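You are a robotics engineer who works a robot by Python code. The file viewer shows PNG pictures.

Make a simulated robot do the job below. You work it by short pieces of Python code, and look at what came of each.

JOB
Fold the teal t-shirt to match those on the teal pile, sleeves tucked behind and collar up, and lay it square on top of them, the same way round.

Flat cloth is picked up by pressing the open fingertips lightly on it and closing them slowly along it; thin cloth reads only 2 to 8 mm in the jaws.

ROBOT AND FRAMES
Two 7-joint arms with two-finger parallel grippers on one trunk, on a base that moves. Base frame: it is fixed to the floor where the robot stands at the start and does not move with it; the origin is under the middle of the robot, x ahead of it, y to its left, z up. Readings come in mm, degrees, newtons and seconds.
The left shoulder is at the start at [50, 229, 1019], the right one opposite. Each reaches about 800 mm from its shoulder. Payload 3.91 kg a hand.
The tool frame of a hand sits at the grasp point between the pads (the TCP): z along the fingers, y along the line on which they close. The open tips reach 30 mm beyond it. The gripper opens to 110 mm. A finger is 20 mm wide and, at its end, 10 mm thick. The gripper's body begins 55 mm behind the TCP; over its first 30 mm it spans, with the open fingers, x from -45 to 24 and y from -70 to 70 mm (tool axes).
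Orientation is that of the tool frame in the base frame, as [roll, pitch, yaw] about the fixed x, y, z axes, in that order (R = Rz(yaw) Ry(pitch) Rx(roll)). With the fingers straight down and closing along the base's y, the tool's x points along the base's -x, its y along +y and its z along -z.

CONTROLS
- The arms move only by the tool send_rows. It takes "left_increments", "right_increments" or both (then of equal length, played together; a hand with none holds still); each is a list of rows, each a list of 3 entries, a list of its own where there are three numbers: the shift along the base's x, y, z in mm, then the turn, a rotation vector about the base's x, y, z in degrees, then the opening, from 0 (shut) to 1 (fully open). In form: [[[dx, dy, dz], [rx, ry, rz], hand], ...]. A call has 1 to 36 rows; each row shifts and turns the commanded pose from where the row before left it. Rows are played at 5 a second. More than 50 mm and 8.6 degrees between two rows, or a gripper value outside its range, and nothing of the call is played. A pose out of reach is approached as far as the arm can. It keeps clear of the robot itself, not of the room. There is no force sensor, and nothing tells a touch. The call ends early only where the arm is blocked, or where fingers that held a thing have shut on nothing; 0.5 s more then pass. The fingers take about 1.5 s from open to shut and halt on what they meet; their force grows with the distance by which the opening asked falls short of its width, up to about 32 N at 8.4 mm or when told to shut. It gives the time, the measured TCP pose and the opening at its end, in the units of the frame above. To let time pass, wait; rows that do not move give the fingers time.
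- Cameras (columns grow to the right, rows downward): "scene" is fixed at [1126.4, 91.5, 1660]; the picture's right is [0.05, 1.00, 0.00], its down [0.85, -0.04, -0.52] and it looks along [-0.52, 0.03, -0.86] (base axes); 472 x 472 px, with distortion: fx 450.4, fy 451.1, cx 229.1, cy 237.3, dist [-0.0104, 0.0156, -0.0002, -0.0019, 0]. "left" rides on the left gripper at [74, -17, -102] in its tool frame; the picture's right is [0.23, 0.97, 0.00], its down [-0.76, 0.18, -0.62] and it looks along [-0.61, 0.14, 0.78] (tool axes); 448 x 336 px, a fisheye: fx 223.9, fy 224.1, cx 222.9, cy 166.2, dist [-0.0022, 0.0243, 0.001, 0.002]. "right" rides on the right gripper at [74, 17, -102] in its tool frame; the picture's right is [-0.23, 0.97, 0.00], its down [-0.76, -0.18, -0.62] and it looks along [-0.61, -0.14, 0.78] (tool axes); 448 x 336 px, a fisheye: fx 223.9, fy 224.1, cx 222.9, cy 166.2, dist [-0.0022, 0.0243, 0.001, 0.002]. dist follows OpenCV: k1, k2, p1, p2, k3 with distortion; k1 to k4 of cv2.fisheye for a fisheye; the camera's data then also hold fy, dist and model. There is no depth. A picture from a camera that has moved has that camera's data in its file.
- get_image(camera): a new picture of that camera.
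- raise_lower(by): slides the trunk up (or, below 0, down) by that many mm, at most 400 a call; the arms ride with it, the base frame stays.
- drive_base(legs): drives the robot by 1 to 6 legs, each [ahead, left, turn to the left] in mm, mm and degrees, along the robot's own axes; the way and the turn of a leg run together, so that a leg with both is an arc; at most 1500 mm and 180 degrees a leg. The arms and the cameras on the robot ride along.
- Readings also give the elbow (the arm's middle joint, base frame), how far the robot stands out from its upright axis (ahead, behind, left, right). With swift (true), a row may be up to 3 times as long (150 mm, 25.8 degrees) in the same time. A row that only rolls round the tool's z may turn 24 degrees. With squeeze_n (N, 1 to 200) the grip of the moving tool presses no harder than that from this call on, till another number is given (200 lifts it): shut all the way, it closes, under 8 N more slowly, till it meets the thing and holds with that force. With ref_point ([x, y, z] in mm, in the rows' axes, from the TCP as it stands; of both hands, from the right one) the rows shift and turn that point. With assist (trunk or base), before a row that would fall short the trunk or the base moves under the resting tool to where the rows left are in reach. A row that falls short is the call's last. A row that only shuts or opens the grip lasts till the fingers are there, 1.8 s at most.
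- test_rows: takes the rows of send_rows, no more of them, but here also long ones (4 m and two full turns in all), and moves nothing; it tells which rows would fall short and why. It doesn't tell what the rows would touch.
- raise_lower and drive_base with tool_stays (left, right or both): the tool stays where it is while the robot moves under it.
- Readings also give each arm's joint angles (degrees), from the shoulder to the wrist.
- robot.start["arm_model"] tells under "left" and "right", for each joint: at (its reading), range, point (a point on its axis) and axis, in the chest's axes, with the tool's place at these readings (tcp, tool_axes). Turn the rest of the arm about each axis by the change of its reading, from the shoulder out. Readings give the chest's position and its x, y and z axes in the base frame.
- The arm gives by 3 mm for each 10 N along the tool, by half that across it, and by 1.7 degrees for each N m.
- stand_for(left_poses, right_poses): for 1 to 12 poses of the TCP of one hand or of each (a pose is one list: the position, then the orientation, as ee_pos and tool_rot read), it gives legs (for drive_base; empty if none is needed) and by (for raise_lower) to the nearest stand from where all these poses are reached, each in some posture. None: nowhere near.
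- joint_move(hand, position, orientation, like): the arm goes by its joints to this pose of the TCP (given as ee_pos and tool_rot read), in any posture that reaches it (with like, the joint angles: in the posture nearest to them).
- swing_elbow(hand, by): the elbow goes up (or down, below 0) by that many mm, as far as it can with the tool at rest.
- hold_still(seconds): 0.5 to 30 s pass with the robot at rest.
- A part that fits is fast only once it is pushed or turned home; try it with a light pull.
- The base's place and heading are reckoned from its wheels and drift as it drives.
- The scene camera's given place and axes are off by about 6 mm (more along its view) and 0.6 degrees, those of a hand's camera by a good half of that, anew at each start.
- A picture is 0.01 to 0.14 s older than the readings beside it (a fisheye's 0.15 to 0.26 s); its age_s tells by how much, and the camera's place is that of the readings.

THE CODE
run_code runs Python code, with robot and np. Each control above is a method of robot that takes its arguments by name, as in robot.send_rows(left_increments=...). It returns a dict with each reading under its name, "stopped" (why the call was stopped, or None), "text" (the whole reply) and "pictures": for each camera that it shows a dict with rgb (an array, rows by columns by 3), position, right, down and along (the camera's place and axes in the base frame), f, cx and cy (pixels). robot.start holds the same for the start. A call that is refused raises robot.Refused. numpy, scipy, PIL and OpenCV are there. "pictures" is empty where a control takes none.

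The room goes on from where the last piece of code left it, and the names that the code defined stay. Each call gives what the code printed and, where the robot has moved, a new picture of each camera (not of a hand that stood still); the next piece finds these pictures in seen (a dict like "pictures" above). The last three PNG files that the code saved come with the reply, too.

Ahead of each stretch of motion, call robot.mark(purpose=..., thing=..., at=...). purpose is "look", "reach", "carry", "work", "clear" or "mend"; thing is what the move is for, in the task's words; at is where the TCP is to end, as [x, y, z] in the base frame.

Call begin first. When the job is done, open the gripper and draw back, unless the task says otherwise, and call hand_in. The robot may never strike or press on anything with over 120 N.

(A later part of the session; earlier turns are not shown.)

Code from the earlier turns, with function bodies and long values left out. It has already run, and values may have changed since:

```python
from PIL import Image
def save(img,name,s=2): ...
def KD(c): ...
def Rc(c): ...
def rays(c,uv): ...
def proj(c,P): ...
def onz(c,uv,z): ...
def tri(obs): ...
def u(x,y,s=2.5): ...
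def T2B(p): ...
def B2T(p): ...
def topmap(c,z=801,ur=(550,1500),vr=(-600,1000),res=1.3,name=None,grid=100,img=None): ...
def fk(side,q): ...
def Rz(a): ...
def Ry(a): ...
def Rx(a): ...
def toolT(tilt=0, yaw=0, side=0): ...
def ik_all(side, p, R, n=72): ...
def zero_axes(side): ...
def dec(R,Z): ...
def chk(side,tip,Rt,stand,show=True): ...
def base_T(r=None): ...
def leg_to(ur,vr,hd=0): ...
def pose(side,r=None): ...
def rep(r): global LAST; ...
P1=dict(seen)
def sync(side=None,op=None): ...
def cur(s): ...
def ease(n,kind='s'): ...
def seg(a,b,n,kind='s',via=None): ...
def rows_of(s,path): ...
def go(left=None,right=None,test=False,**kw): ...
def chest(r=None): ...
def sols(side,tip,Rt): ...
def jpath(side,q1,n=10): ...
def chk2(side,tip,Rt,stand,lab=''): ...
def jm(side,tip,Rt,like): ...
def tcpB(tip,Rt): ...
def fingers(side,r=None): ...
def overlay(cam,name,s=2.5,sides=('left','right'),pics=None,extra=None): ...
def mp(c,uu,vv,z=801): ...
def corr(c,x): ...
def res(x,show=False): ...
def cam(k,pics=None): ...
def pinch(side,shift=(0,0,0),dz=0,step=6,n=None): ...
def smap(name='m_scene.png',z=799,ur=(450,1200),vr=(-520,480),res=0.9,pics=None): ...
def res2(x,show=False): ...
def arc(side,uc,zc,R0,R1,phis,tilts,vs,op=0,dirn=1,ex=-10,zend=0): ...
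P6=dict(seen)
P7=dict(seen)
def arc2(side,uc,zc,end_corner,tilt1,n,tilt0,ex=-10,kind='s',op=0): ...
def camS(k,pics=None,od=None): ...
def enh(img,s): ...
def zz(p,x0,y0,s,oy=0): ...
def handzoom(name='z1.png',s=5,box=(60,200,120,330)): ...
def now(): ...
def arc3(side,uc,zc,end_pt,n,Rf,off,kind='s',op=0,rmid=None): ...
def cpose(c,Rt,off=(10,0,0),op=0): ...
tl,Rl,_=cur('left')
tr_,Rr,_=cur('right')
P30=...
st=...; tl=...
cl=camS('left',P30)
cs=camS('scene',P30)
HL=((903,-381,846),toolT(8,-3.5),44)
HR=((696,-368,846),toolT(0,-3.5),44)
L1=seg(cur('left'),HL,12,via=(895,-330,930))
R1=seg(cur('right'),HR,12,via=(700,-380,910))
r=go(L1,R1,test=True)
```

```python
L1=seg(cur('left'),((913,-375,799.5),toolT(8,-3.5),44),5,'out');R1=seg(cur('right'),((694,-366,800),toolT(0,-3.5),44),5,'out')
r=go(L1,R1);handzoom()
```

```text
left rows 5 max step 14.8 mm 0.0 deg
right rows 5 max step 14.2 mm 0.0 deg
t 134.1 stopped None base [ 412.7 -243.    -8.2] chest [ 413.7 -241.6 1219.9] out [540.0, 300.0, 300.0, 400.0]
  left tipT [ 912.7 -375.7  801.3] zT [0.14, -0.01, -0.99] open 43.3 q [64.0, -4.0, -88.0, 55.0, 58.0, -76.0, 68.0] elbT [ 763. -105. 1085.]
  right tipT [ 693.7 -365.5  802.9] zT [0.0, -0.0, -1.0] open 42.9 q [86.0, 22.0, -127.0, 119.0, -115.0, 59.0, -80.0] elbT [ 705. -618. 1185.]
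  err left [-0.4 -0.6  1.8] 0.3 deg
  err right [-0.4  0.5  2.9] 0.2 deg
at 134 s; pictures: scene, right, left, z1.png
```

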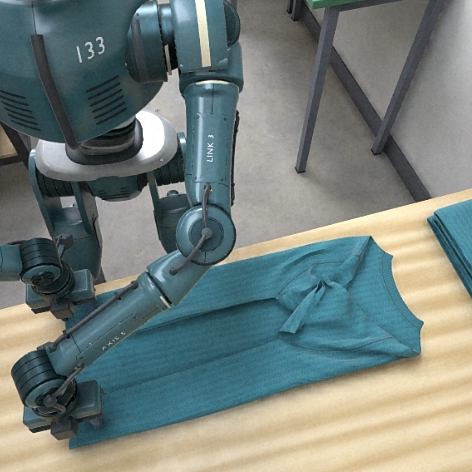

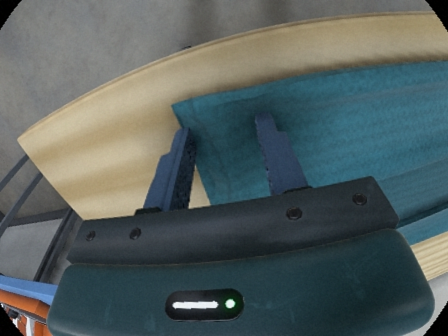

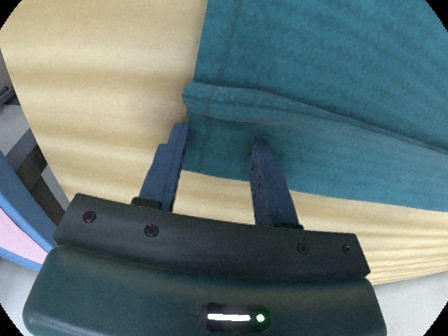

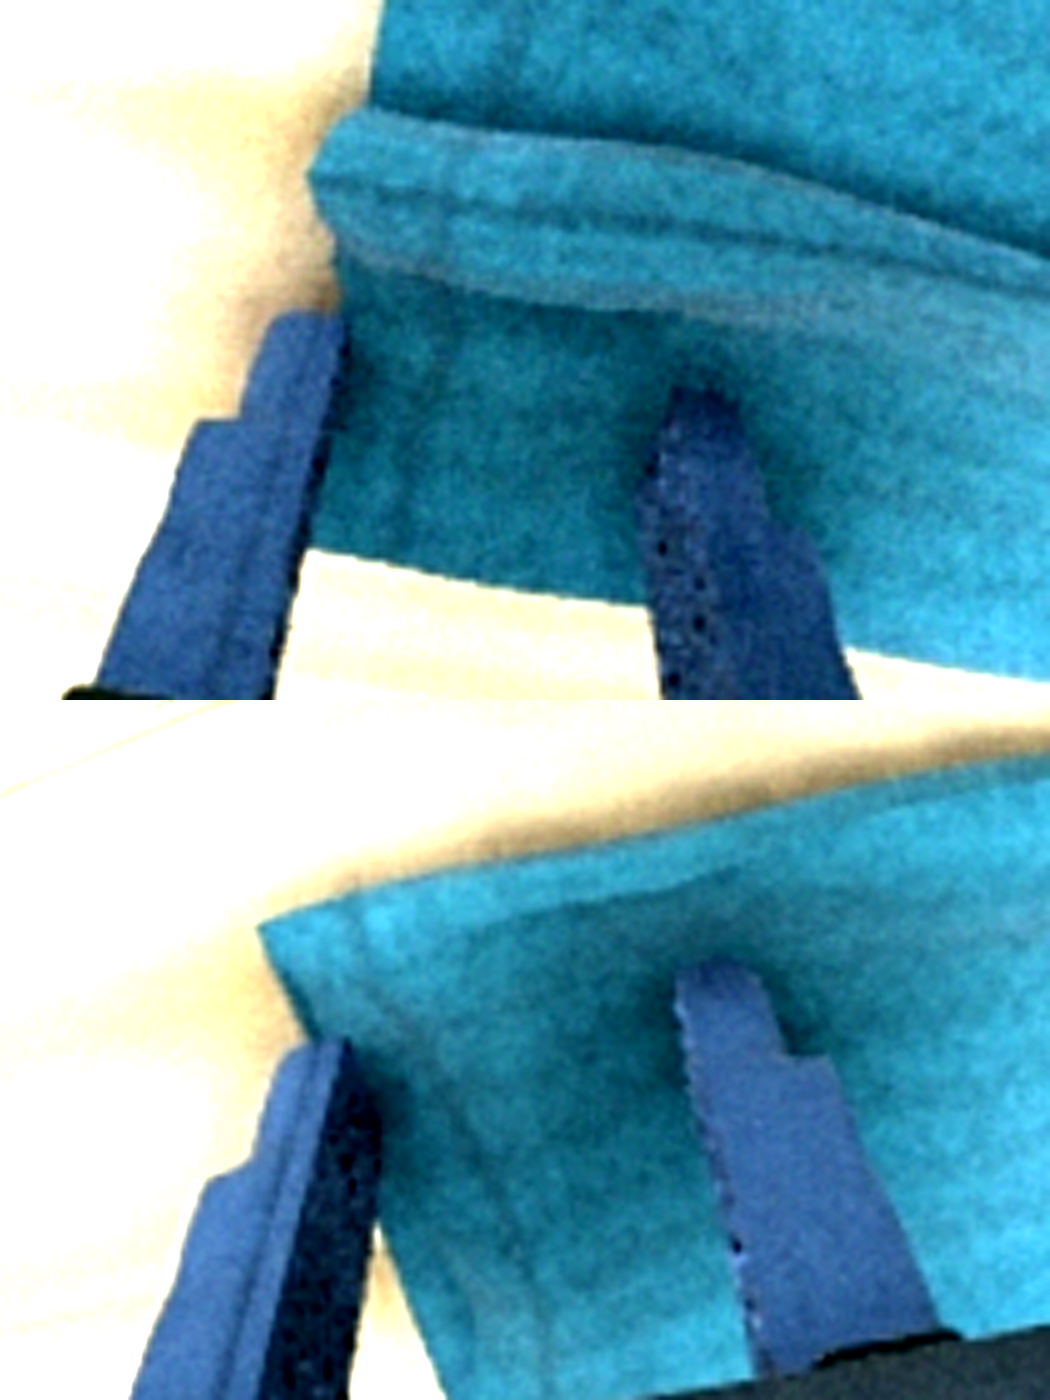

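```python
L1=pinch('left',shift=(1,18,0),dz=-1.2,step=5,n=10);R1=pinch('right',shift=(1,18,0),step=5,n=10)
L1=[(p,toolT(8,-3.5,2.5 if o>20 else 1),o) for p,_,o in L1]
L1+=seg(L1[-1],((915,-342,845),toolT(8,-3.5),0),5,via=(914,-354,825))
R1+=seg(R1[-1],((696,-333,846),toolT(0,-3.5),0),5,via=(695,-345,826))
r=go(L1,R1);handzoom(box=(40,220,80,380),s=3.6)
P32=now();Image.fromarray(enh(P32['scene']['rgb'][240:465,0:230],5)).save('z2.png')
```

```text
left rows 15 max step 12.5 mm 2.5 deg
right rows 15 max step 12.3 mm 0.0 deg
t 137.6 stopped None base [ 412.7 -243.    -8.2] chest [ 414.3 -241.5 1219.6] out [540.0, 300.0, 300.0, 380.0]
  left tipT [ 914.6 -341.6  845.1] zT [0.14, -0.0, -0.99] open 7.3 q [67.0, 4.0, -85.0, 69.0, 59.0, -82.0, 70.0] elbT [ 779.  -61. 1098.]
  right tipT [ 695.1 -332.8  846.5] zT [-0.0, -0.0, -1.0] open 4.4 q [89.0, 18.0, -121.0, 120.0, -108.0, 64.0, -78.0] elbT [ 716. -598. 1205.]
  err left [-0.4  0.3  0.1] 0.4 deg
  err right [-0.9  0.3  0.5] 0.3 deg
at 139 s; pictures: scene, right, left, z1.png, z2.png
```

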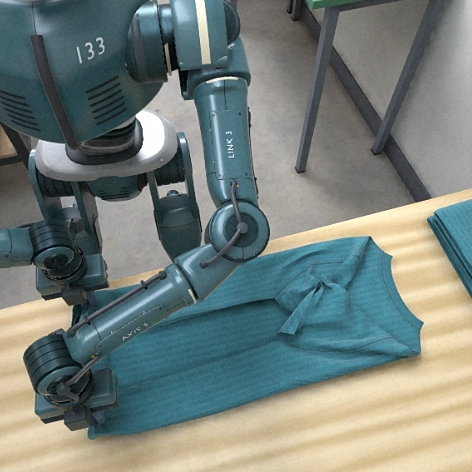

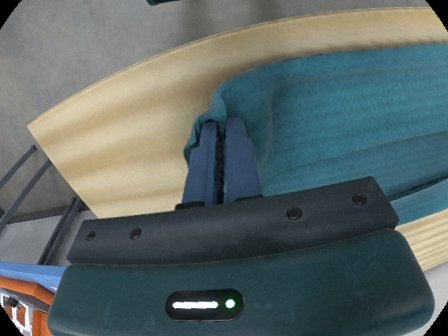

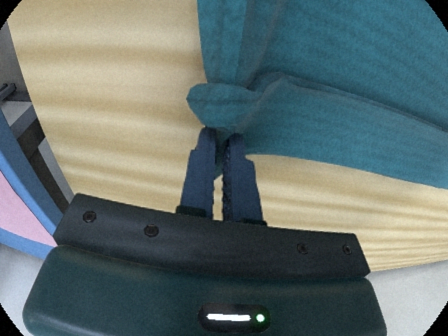

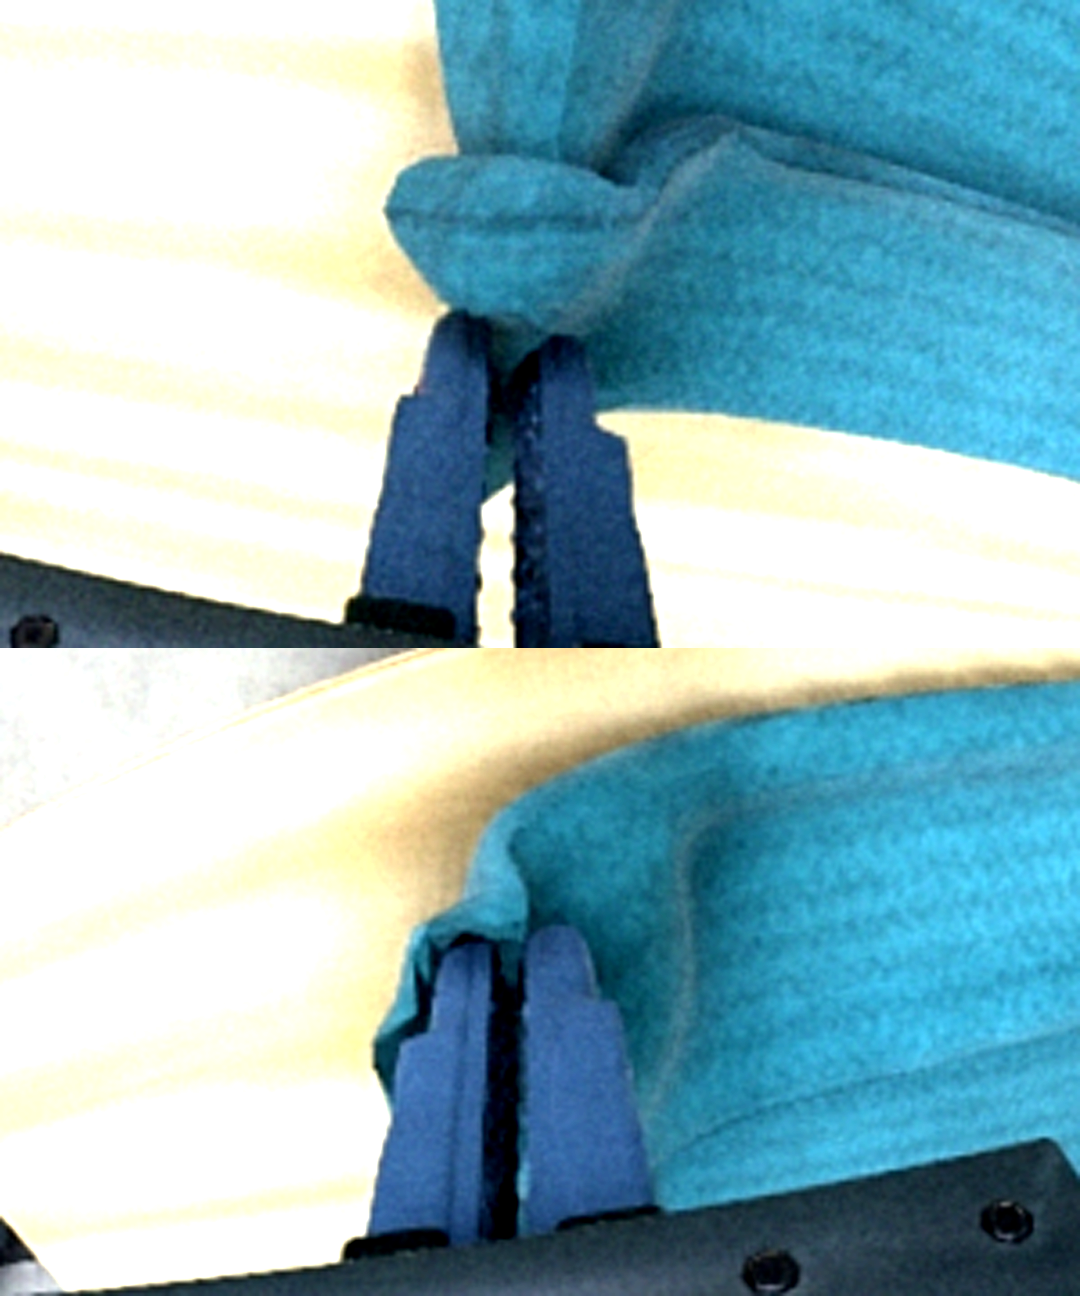

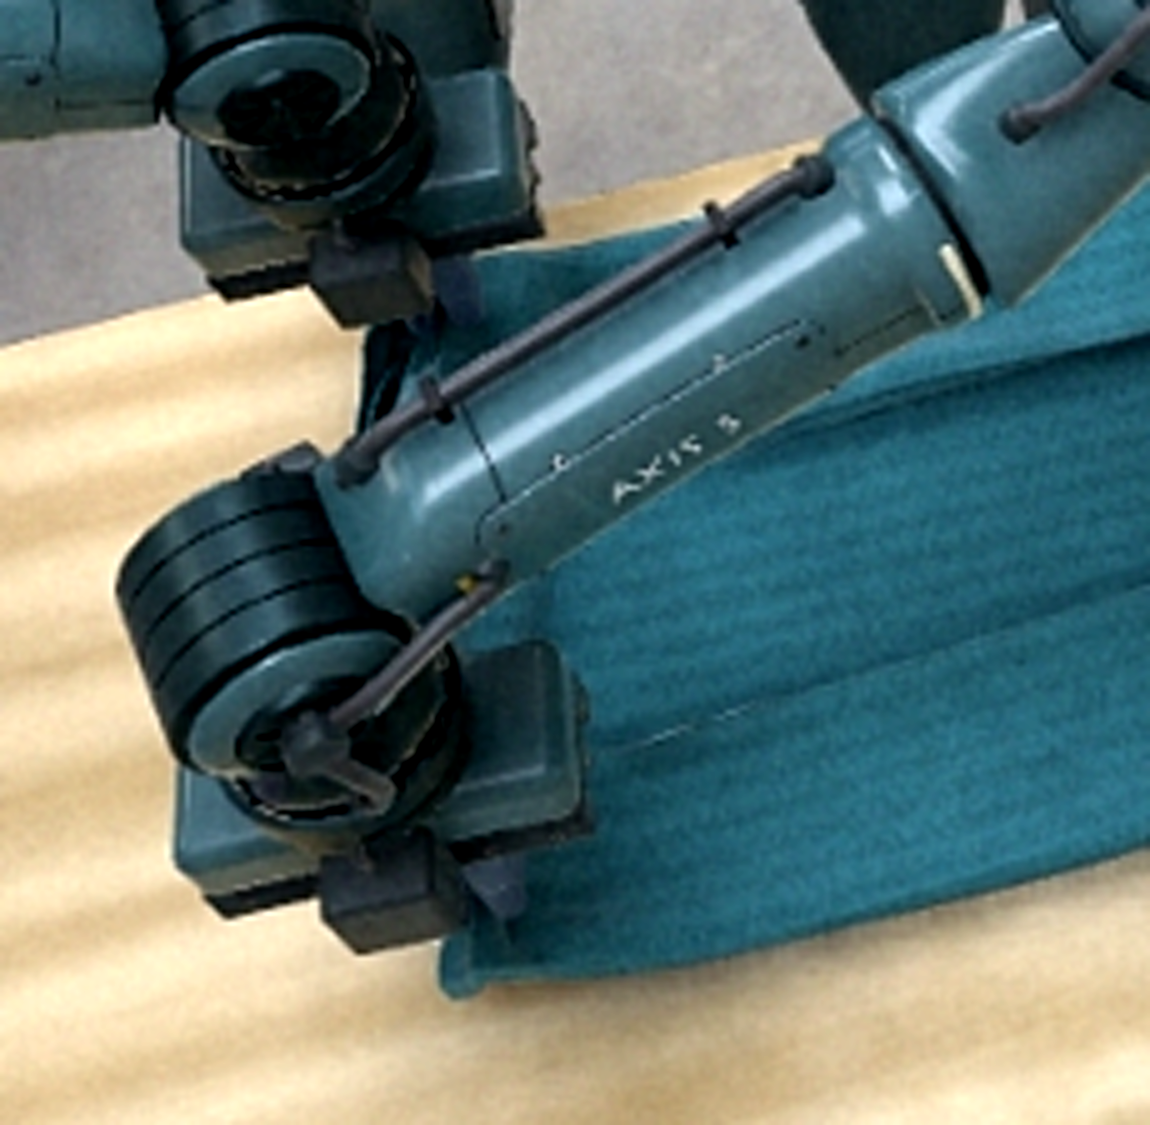

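```python
robot.mark(purpose='work',thing='teal t-shirt (fold hem up to the collar)',at=tcpB((936,196,826),toolT(8,-3.5,-12)))
L1=seg(cur('left'),((917,-295,912),toolT(8,-3.5,-5),0),6);R1=seg(cur('right'),((697,-283,912),toolT(0,-3.5,-5),0),6)
r=go(L1,R1);handzoom(box=(0,220,80,380),s=3)
P33=now();Image.fromarray(enh(P33['scene']['rgb'][220:465,0:260],4.5)).save('z2.png')
```

```text
left rows 6 max step 17.4 mm 1.0 deg
right rows 6 max step 17.6 mm 1.0 deg
t 140.9 stopped None base [ 412.7 -243.    -8.2] chest [ 414.4 -241.7 1219.1] out [540.0, 300.0, 360.0, 320.0]
  left tipT [ 916.5 -295.5  911.7] zT [0.13, -0.09, -0.99] open 7.0 q [70.0, 17.0, -80.0, 86.0, 65.0, -86.0, 71.0] elbT [ 790.    9. 1122.]
  right tipT [ 696.7 -282.9  912. ] zT [-0.01, -0.09, -1.0] open 4.4 q [96.0, 7.0, -112.0, 117.0, -93.0, 73.0, -75.0] elbT [ 734. -541. 1244.]
  err left [-0.4 -0.6 -0.3] 0.4 deg
  err right [-0.3  0.1  0. ] 0.1 deg
at 141 s; pictures: scene, right, left, z1.png, z2.png
```

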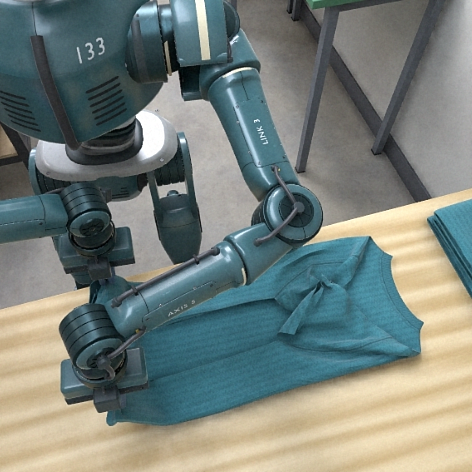

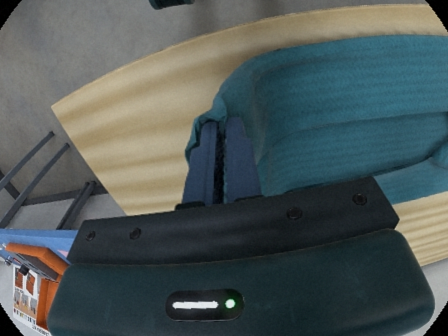

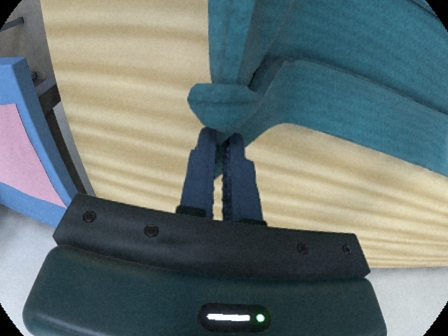

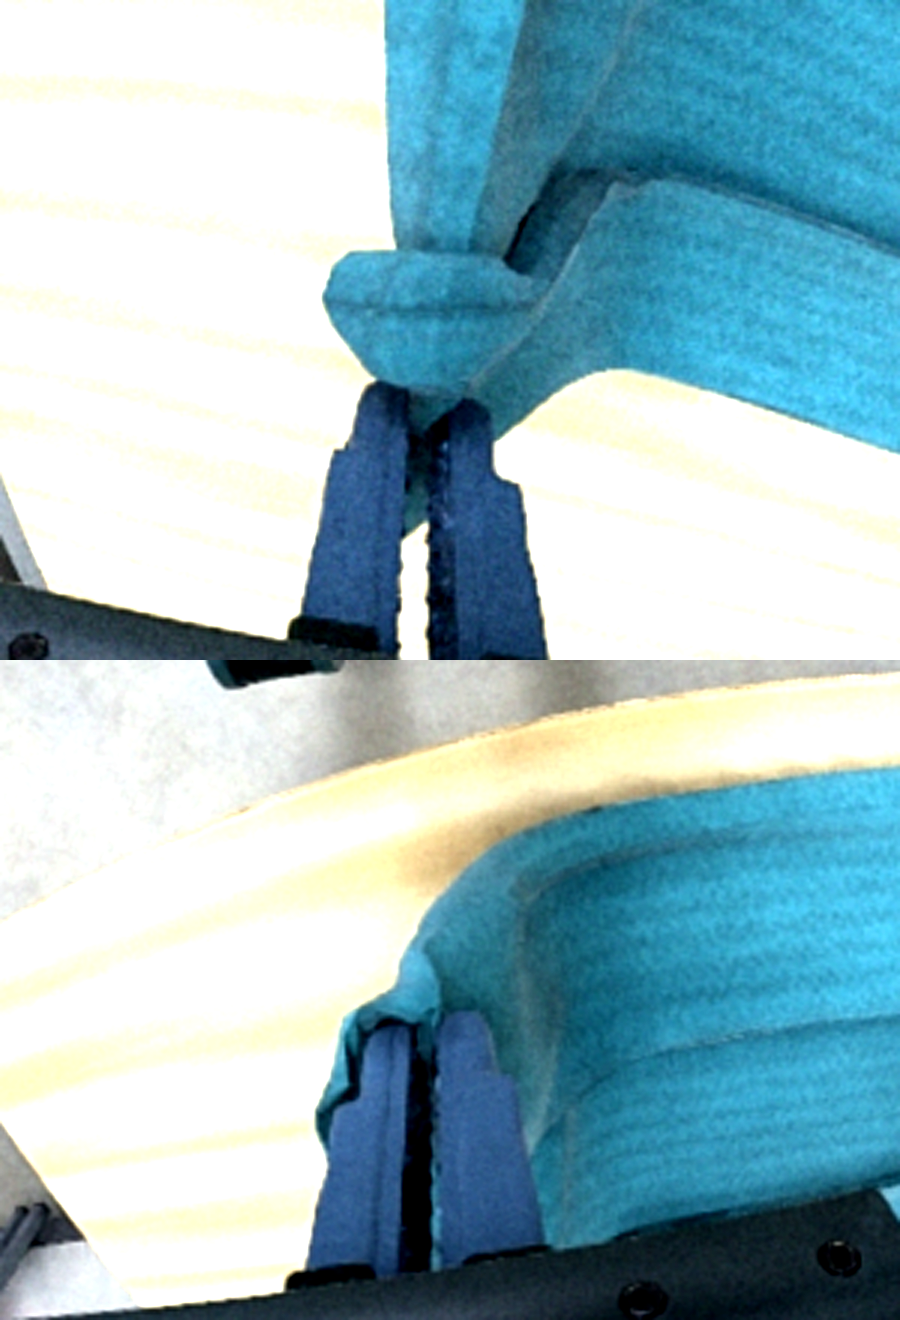

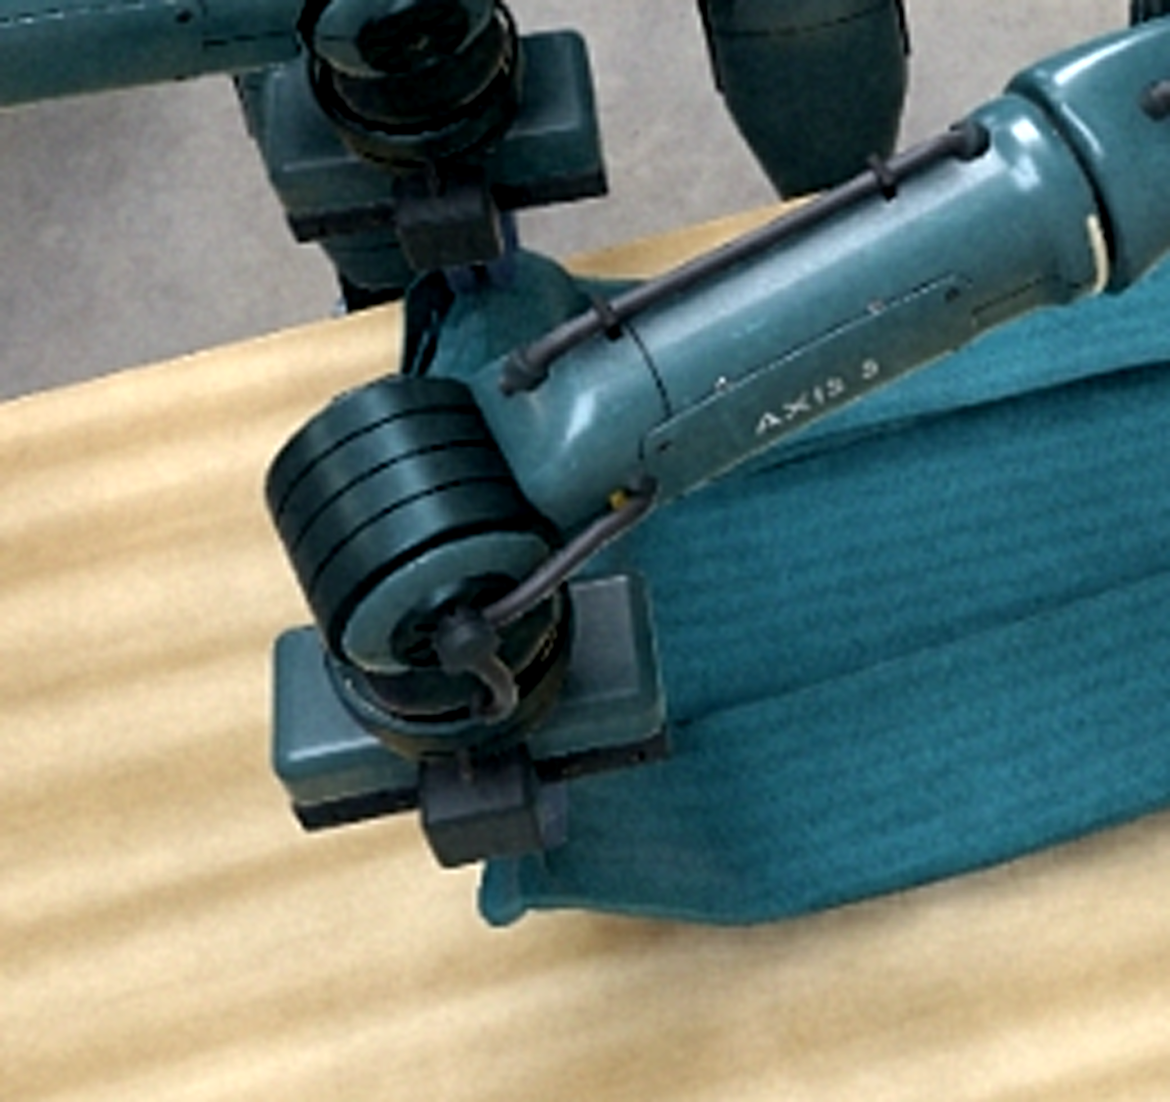

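```python
b=base_T();lg=leg_to(b[0]+15,b[1]+385,b[2]);lg[2]=0.0;print(lg)
rep(robot.drive_base(legs=[lg]));sync();P34=now()
smap(z=806,ur=(600,1100),vr=(-480,400),res=0.75,pics=P34)
kw=dict(z=797,ur=(600,1100),vr=(-200,500),res=0.65,grid=50)
Image.fromarray(topmap(cam('left',P34),**kw)).save('m_left.png');Image.fromarray(topmap(cam('right',P34),**kw)).save('m_right.png')
```

```text
[-40.06549601300519, 383.20328290508144, 0.0]
t 145.0 stopped None base [426.2 137.3  -8.9] chest [ 430.5  135.9 1218.9] out [540.0, 300.0, 360.0, 320.0]
  left tipT [931.8  74.8 911.5] zT [0.13, -0.1, -0.99] open 7.0 q [70.0, 17.0, -80.0, 86.0, 65.0, -85.0, 71.0] elbT [ 809.  383. 1121.]
  right tipT [712.   90.4 911.9] zT [-0.01, -0.09, -1.0] open 4.4 q [96.0, 7.0, -112.0, 117.0, -93.0, 73.0, -75.0] elbT [ 746. -167. 1243.]
at 145 s; pictures: scene, right, left, m_scene.png, m_left.png, m_right.png
```

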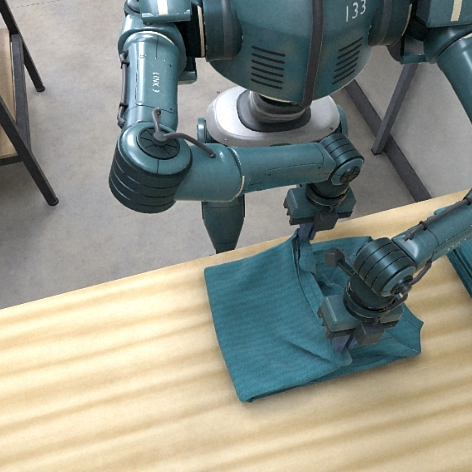

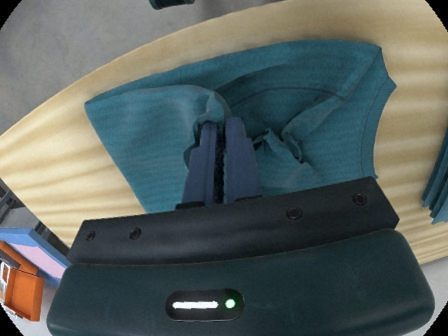

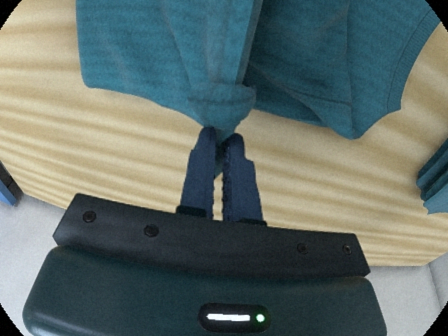

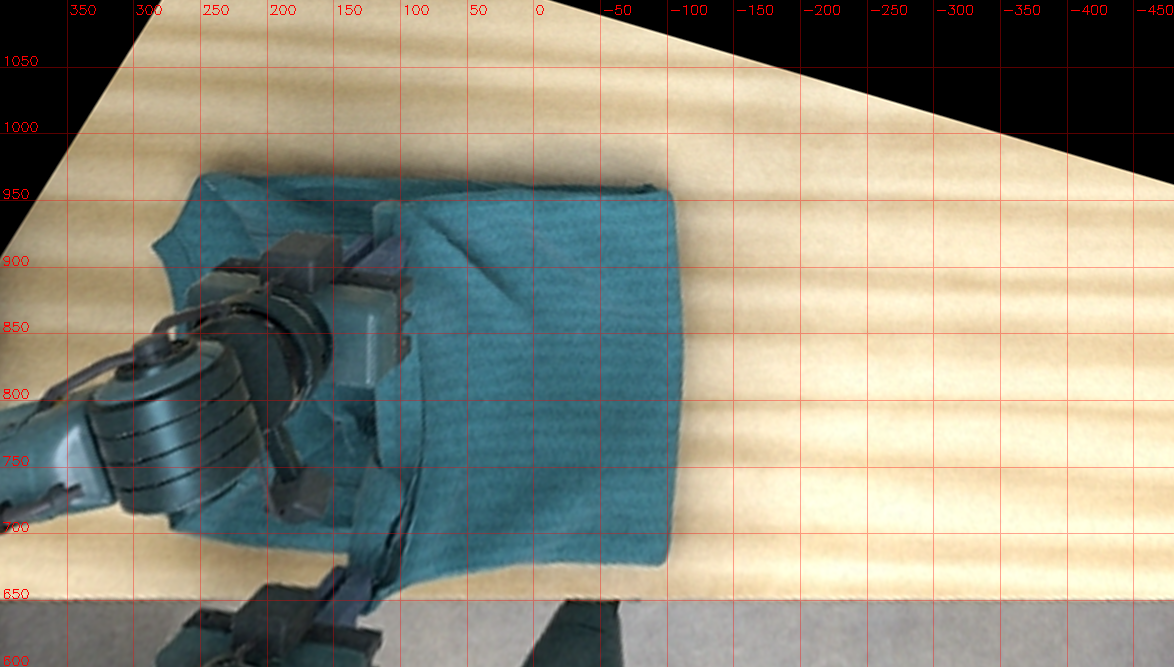

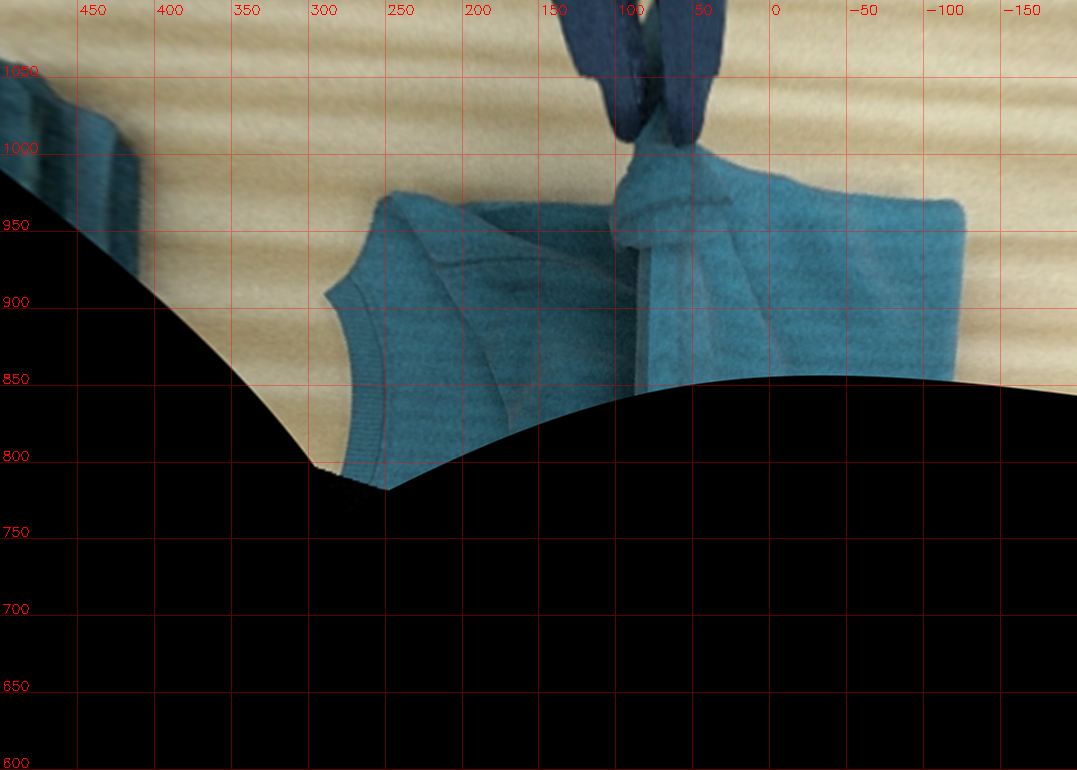

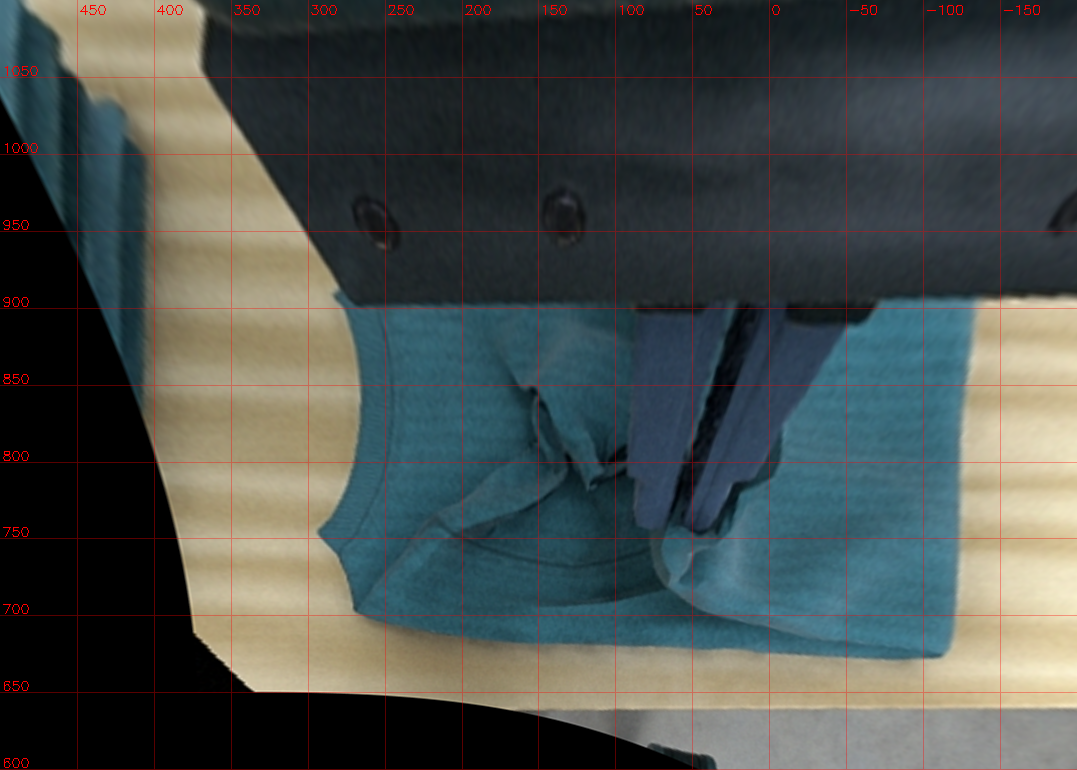

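```python
OD=np.array([-7.,-2,0])
L1=seg(cur('left'),((938,190,836),toolT(6,-3.5,-14),0),10);R1=seg(cur('right'),((719,205,832),toolT(0,-3.5,-14),0),10)
r=go(L1,R1,test=True)
if 'short' not in r['text']:
    go(L1,R1);P35=now()
    smap(z=808,ur=(600,1100),vr=(-200,450),res=0.6,pics=P35)
    handzoom(box=(0,220,0,448),s=2.6)
```

```text
left rows 10 max step 18.1 mm 1.2 deg
right rows 10 max step 18.4 mm 1.2 deg
every row is in reach
left rows 10 max step 18.1 mm 1.2 deg
right rows 10 max step 18.4 mm 1.2 deg
t 147.5 stopped None base [426.3 137.6  -8.9] chest [ 430.1  136.2 1218.4] out [530.0, 300.0, 470.0, 300.0]
  left tipT [938.1 190.3 836.1] zT [0.09, -0.25, -0.96] open 6.8 q [58.0, 38.0, -76.0, 92.0, 68.0, -69.0, 57.0] elbT [ 759.  497. 1087.]
  right tipT [718.7 205.6 831.6] zT [-0.01, -0.24, -0.97] open 4.4 q [79.0, -20.0, -114.0, 83.0, -96.0, 82.0, -80.0] elbT [ 738.  -22. 1156.]
  err left [0.1 0.3 0.1] 0.3 deg
  err right [-0.4  0.4 -0.4] 0.3 deg
at 148 s; pictures: scene, right, left, m_scene.png, z1.png
```

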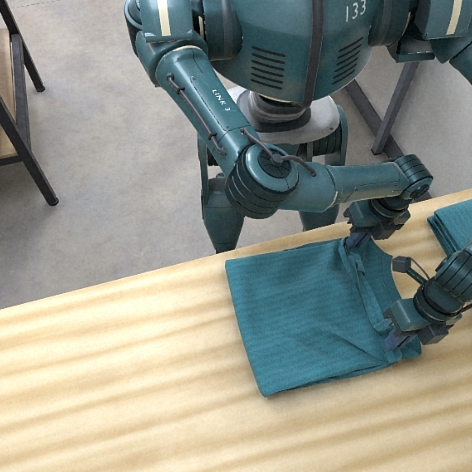

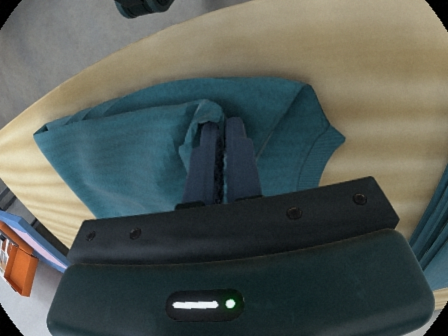

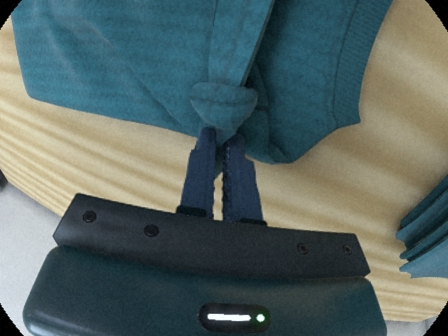

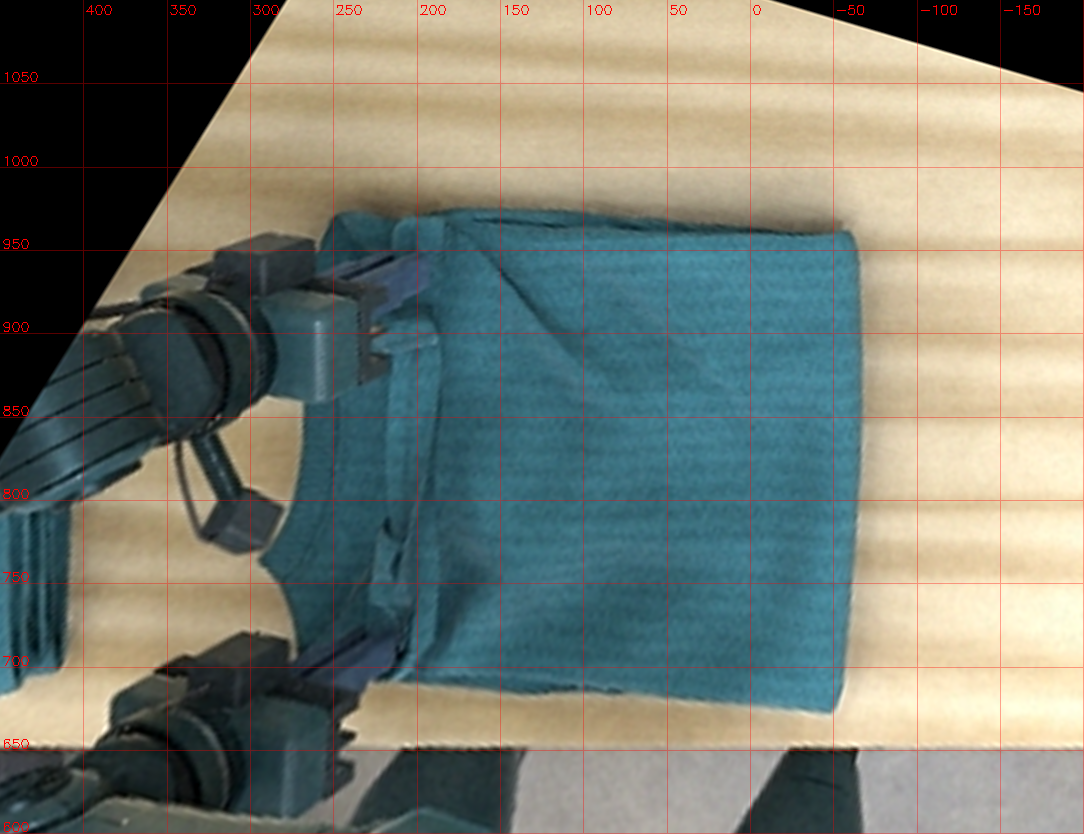

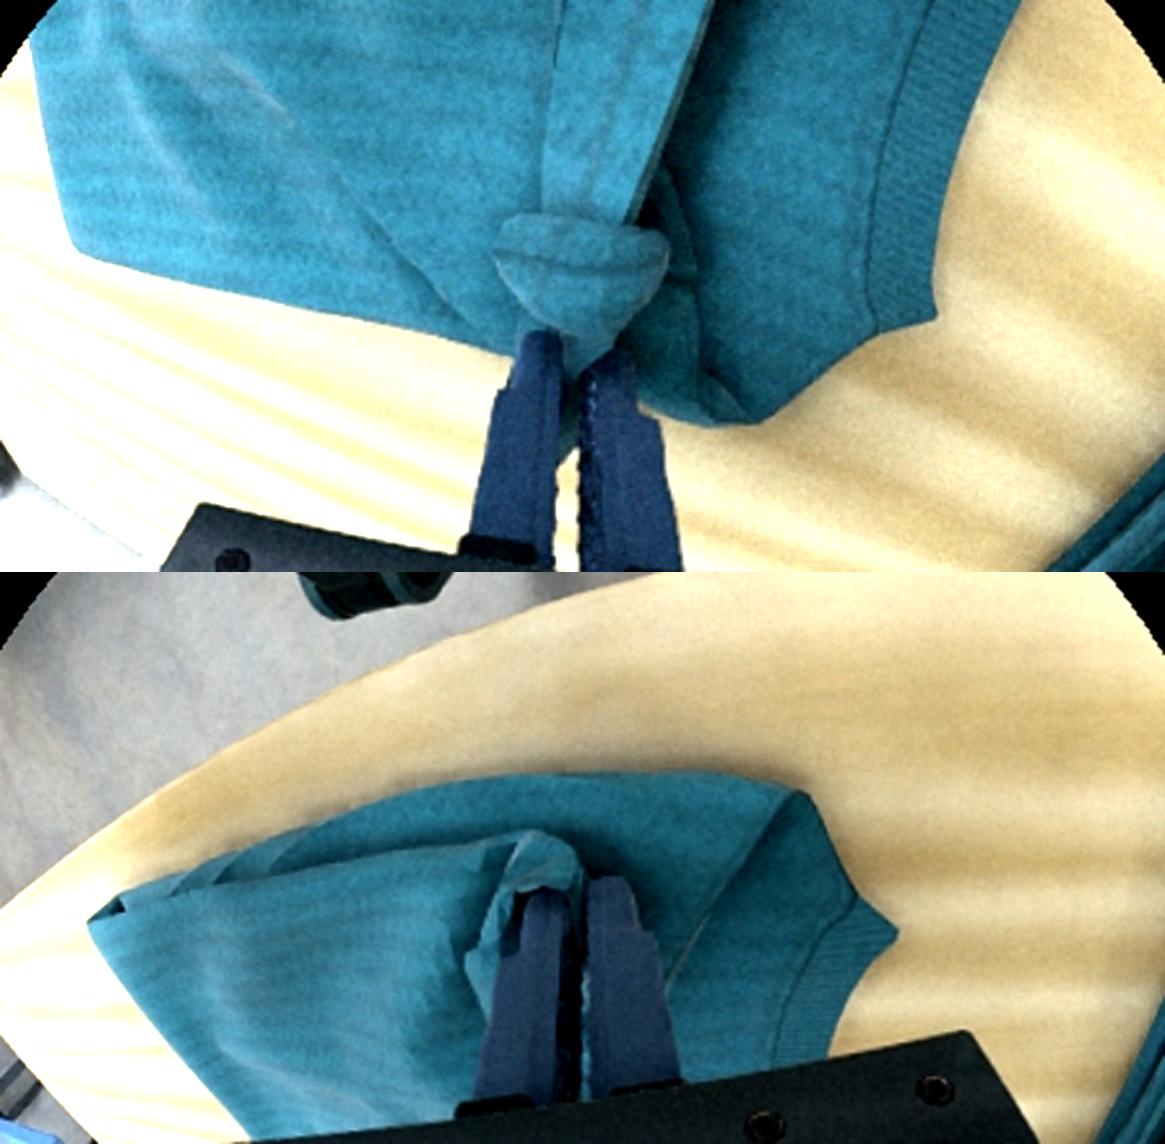

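```python
a=((938,200,833),toolT(6,-3.5,-12),0);b=((713,213,827),toolT(0,-3.5,-10),0)
L1=seg(cur('left'),a,3);R1=seg(cur('right'),b,3)
L1+=[((938,202,833),a[1],16),((938,206,833),a[1],26)];R1+=[((713,215,827),toolT(0,-3.5,-9),16),((713,219,827),toolT(0,-3.5,-8),26)]
L1+=seg(L1[-1],((938,258,885),toolT(6,-3.5,4),40),8,via=(940,262,832));R1+=seg(R1[-1],((713,268,880),toolT(0,-3.5,10),40),8,via=(715,272,826))
robot.mark(purpose='clear',thing='teal t-shirt (let go of hem)',at=tcpB(*L1[-1][:2]))
r=go(L1,R1,test=True)
if 'short' not in r['text']:
    go(L1,R1);P36=now()
    smap(z=810,ur=(600,1100),vr=(-200,450),res=0.6,pics=P36)
    handzoom(box=(0,220,0,448),s=2.6)
    Image.fromarray(enh(P36['scene']['rgb'][215:415,210:440],5)).save('z2.png')
```

```text
left rows 13 max step 11.3 mm 2.5 deg
right rows 13 max step 11.3 mm 2.8 deg
every row is in reach
left rows 13 max step 11.3 mm 2.5 deg
right rows 13 max step 11.3 mm 2.8 deg
t 150.8 stopped None base [426.3 137.6  -8.9] chest [ 430.3  136.4 1219.2] out [520.0, 300.0, 480.0, 300.0]
  left tipT [937.8 257.8 885.1] zT [0.11, 0.06, -0.99] open 40.7 q [67.0, 41.0, -80.0, 98.0, 65.0, -87.0, 61.0] elbT [ 770.  507. 1126.]
  right tipT [713.  268.9 880.7] zT [0.01, 0.17, -0.99] open 38.5 q [77.0, -12.0, -103.0, 95.0, -106.0, 71.0, -76.0] elbT [ 745.  -62. 1150.]
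  err left [-0.2 -0.2  0.1] 0.2 deg
  err right [-0.1  1.1  0.8] 0.3 deg
at 151 s; pictures: scene, right, left, m_scene.png, z1.png, z2.png
```

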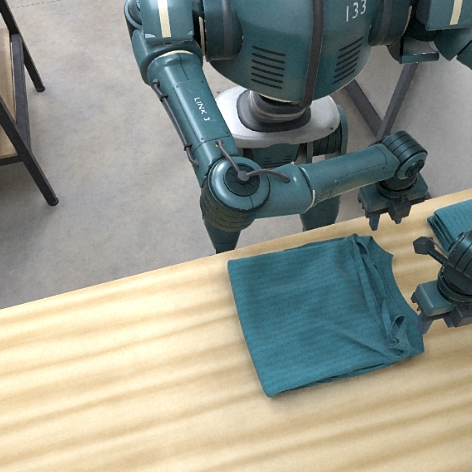

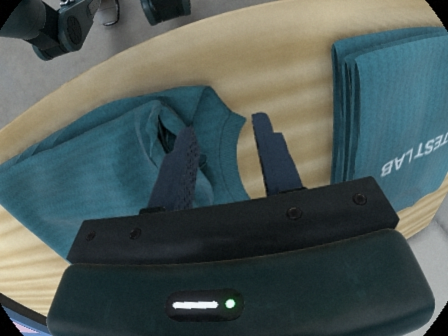

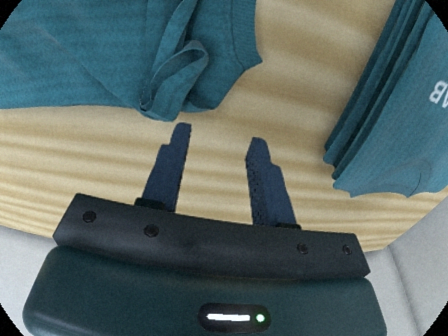

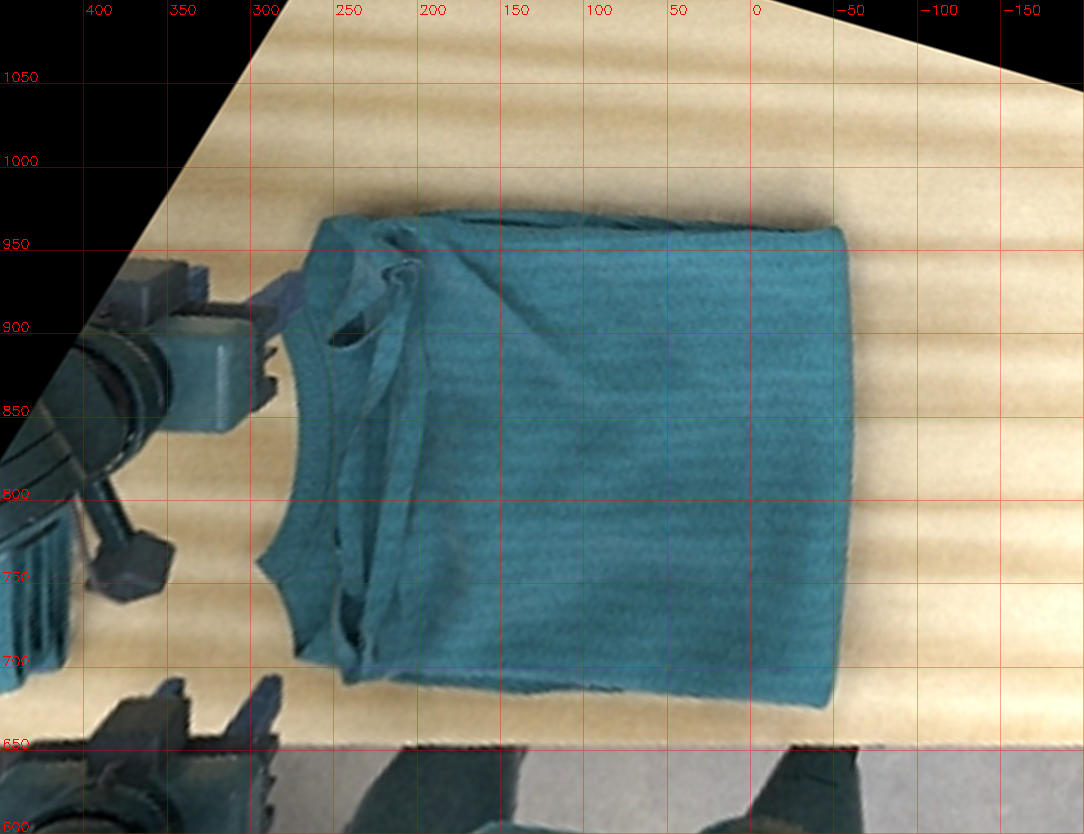

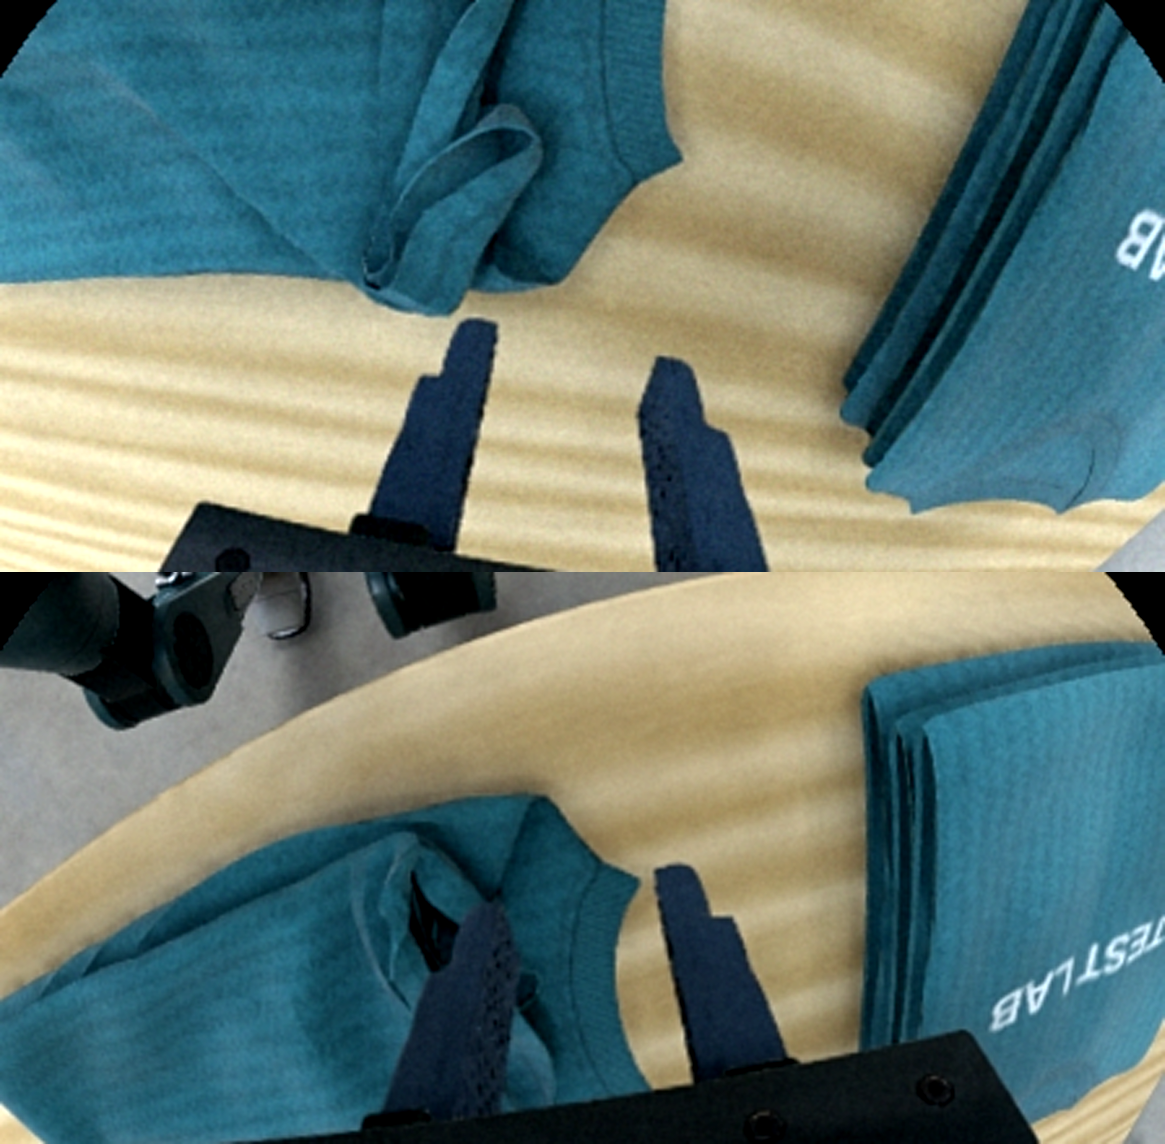

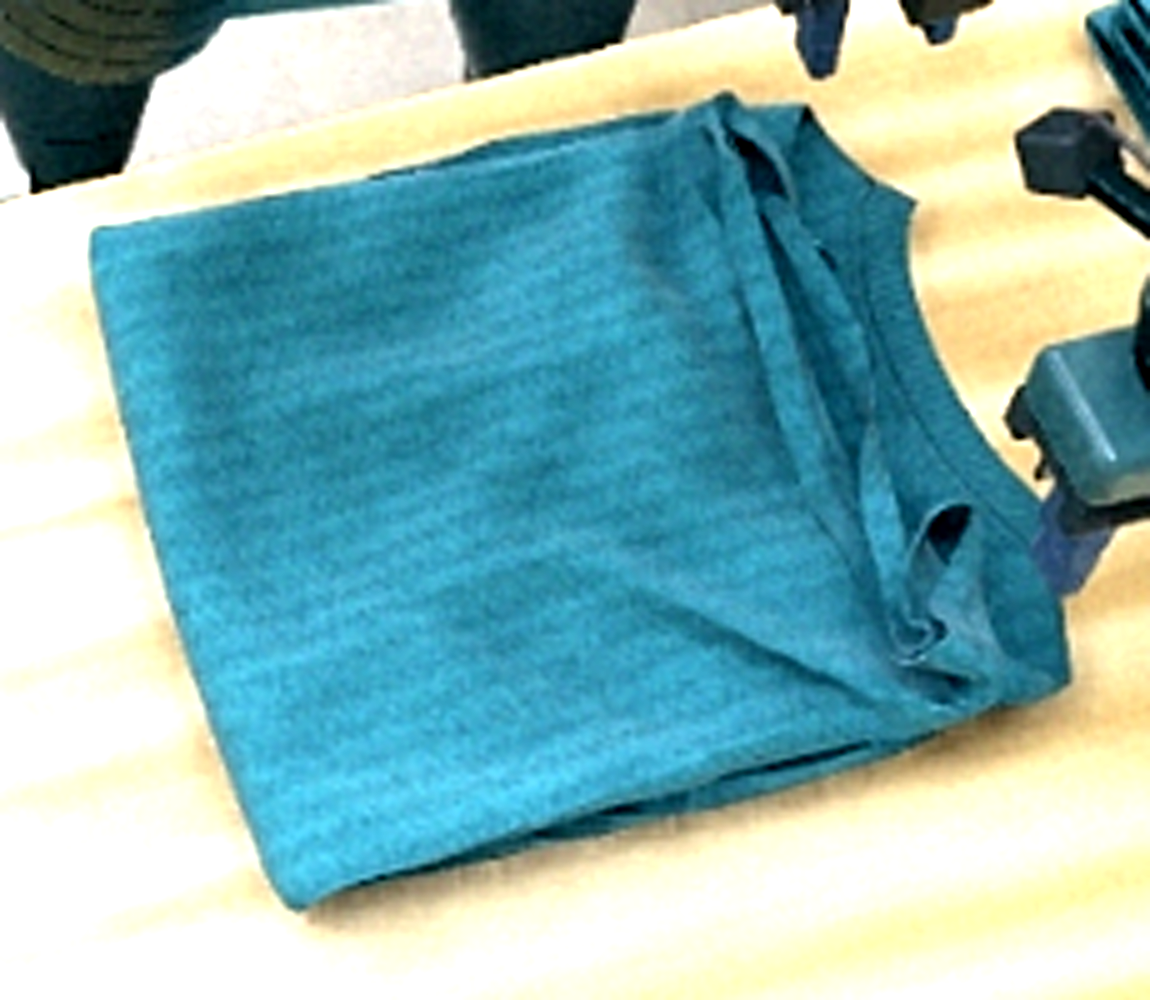

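```python
a=enh(P36['right']['rgb'][15:230,315:448],5);b=enh(P36['left']['rgb'][0:215,315:448],5)
Image.fromarray(np.hstack([a,b])).save('z1.png')
views=[('left',P1,(-3.7,-.3,0)),('left',P7,(-11,-1,0)),('right',P36,(-7,-2,0)),('left',P36,(-7,-2,0)),('left',P6,(-3.7,-.3,0)),('scene',P36,(0,0,0))]
def pilemaps(z,name):
    ms=[topmap(camS(k,P,np.array(od)),z=z,ur=(660,1090),vr=(370,730),res=0.85,grid=50) for k,P,od in views]
    Image.fromarray(np.vstack([np.hstack(ms[:3]),np.hstack(ms[3:])])).save(name)
pilemaps(850,'z2.png')
```

```text
at 151 s; pictures: z1.png, z2.png
```

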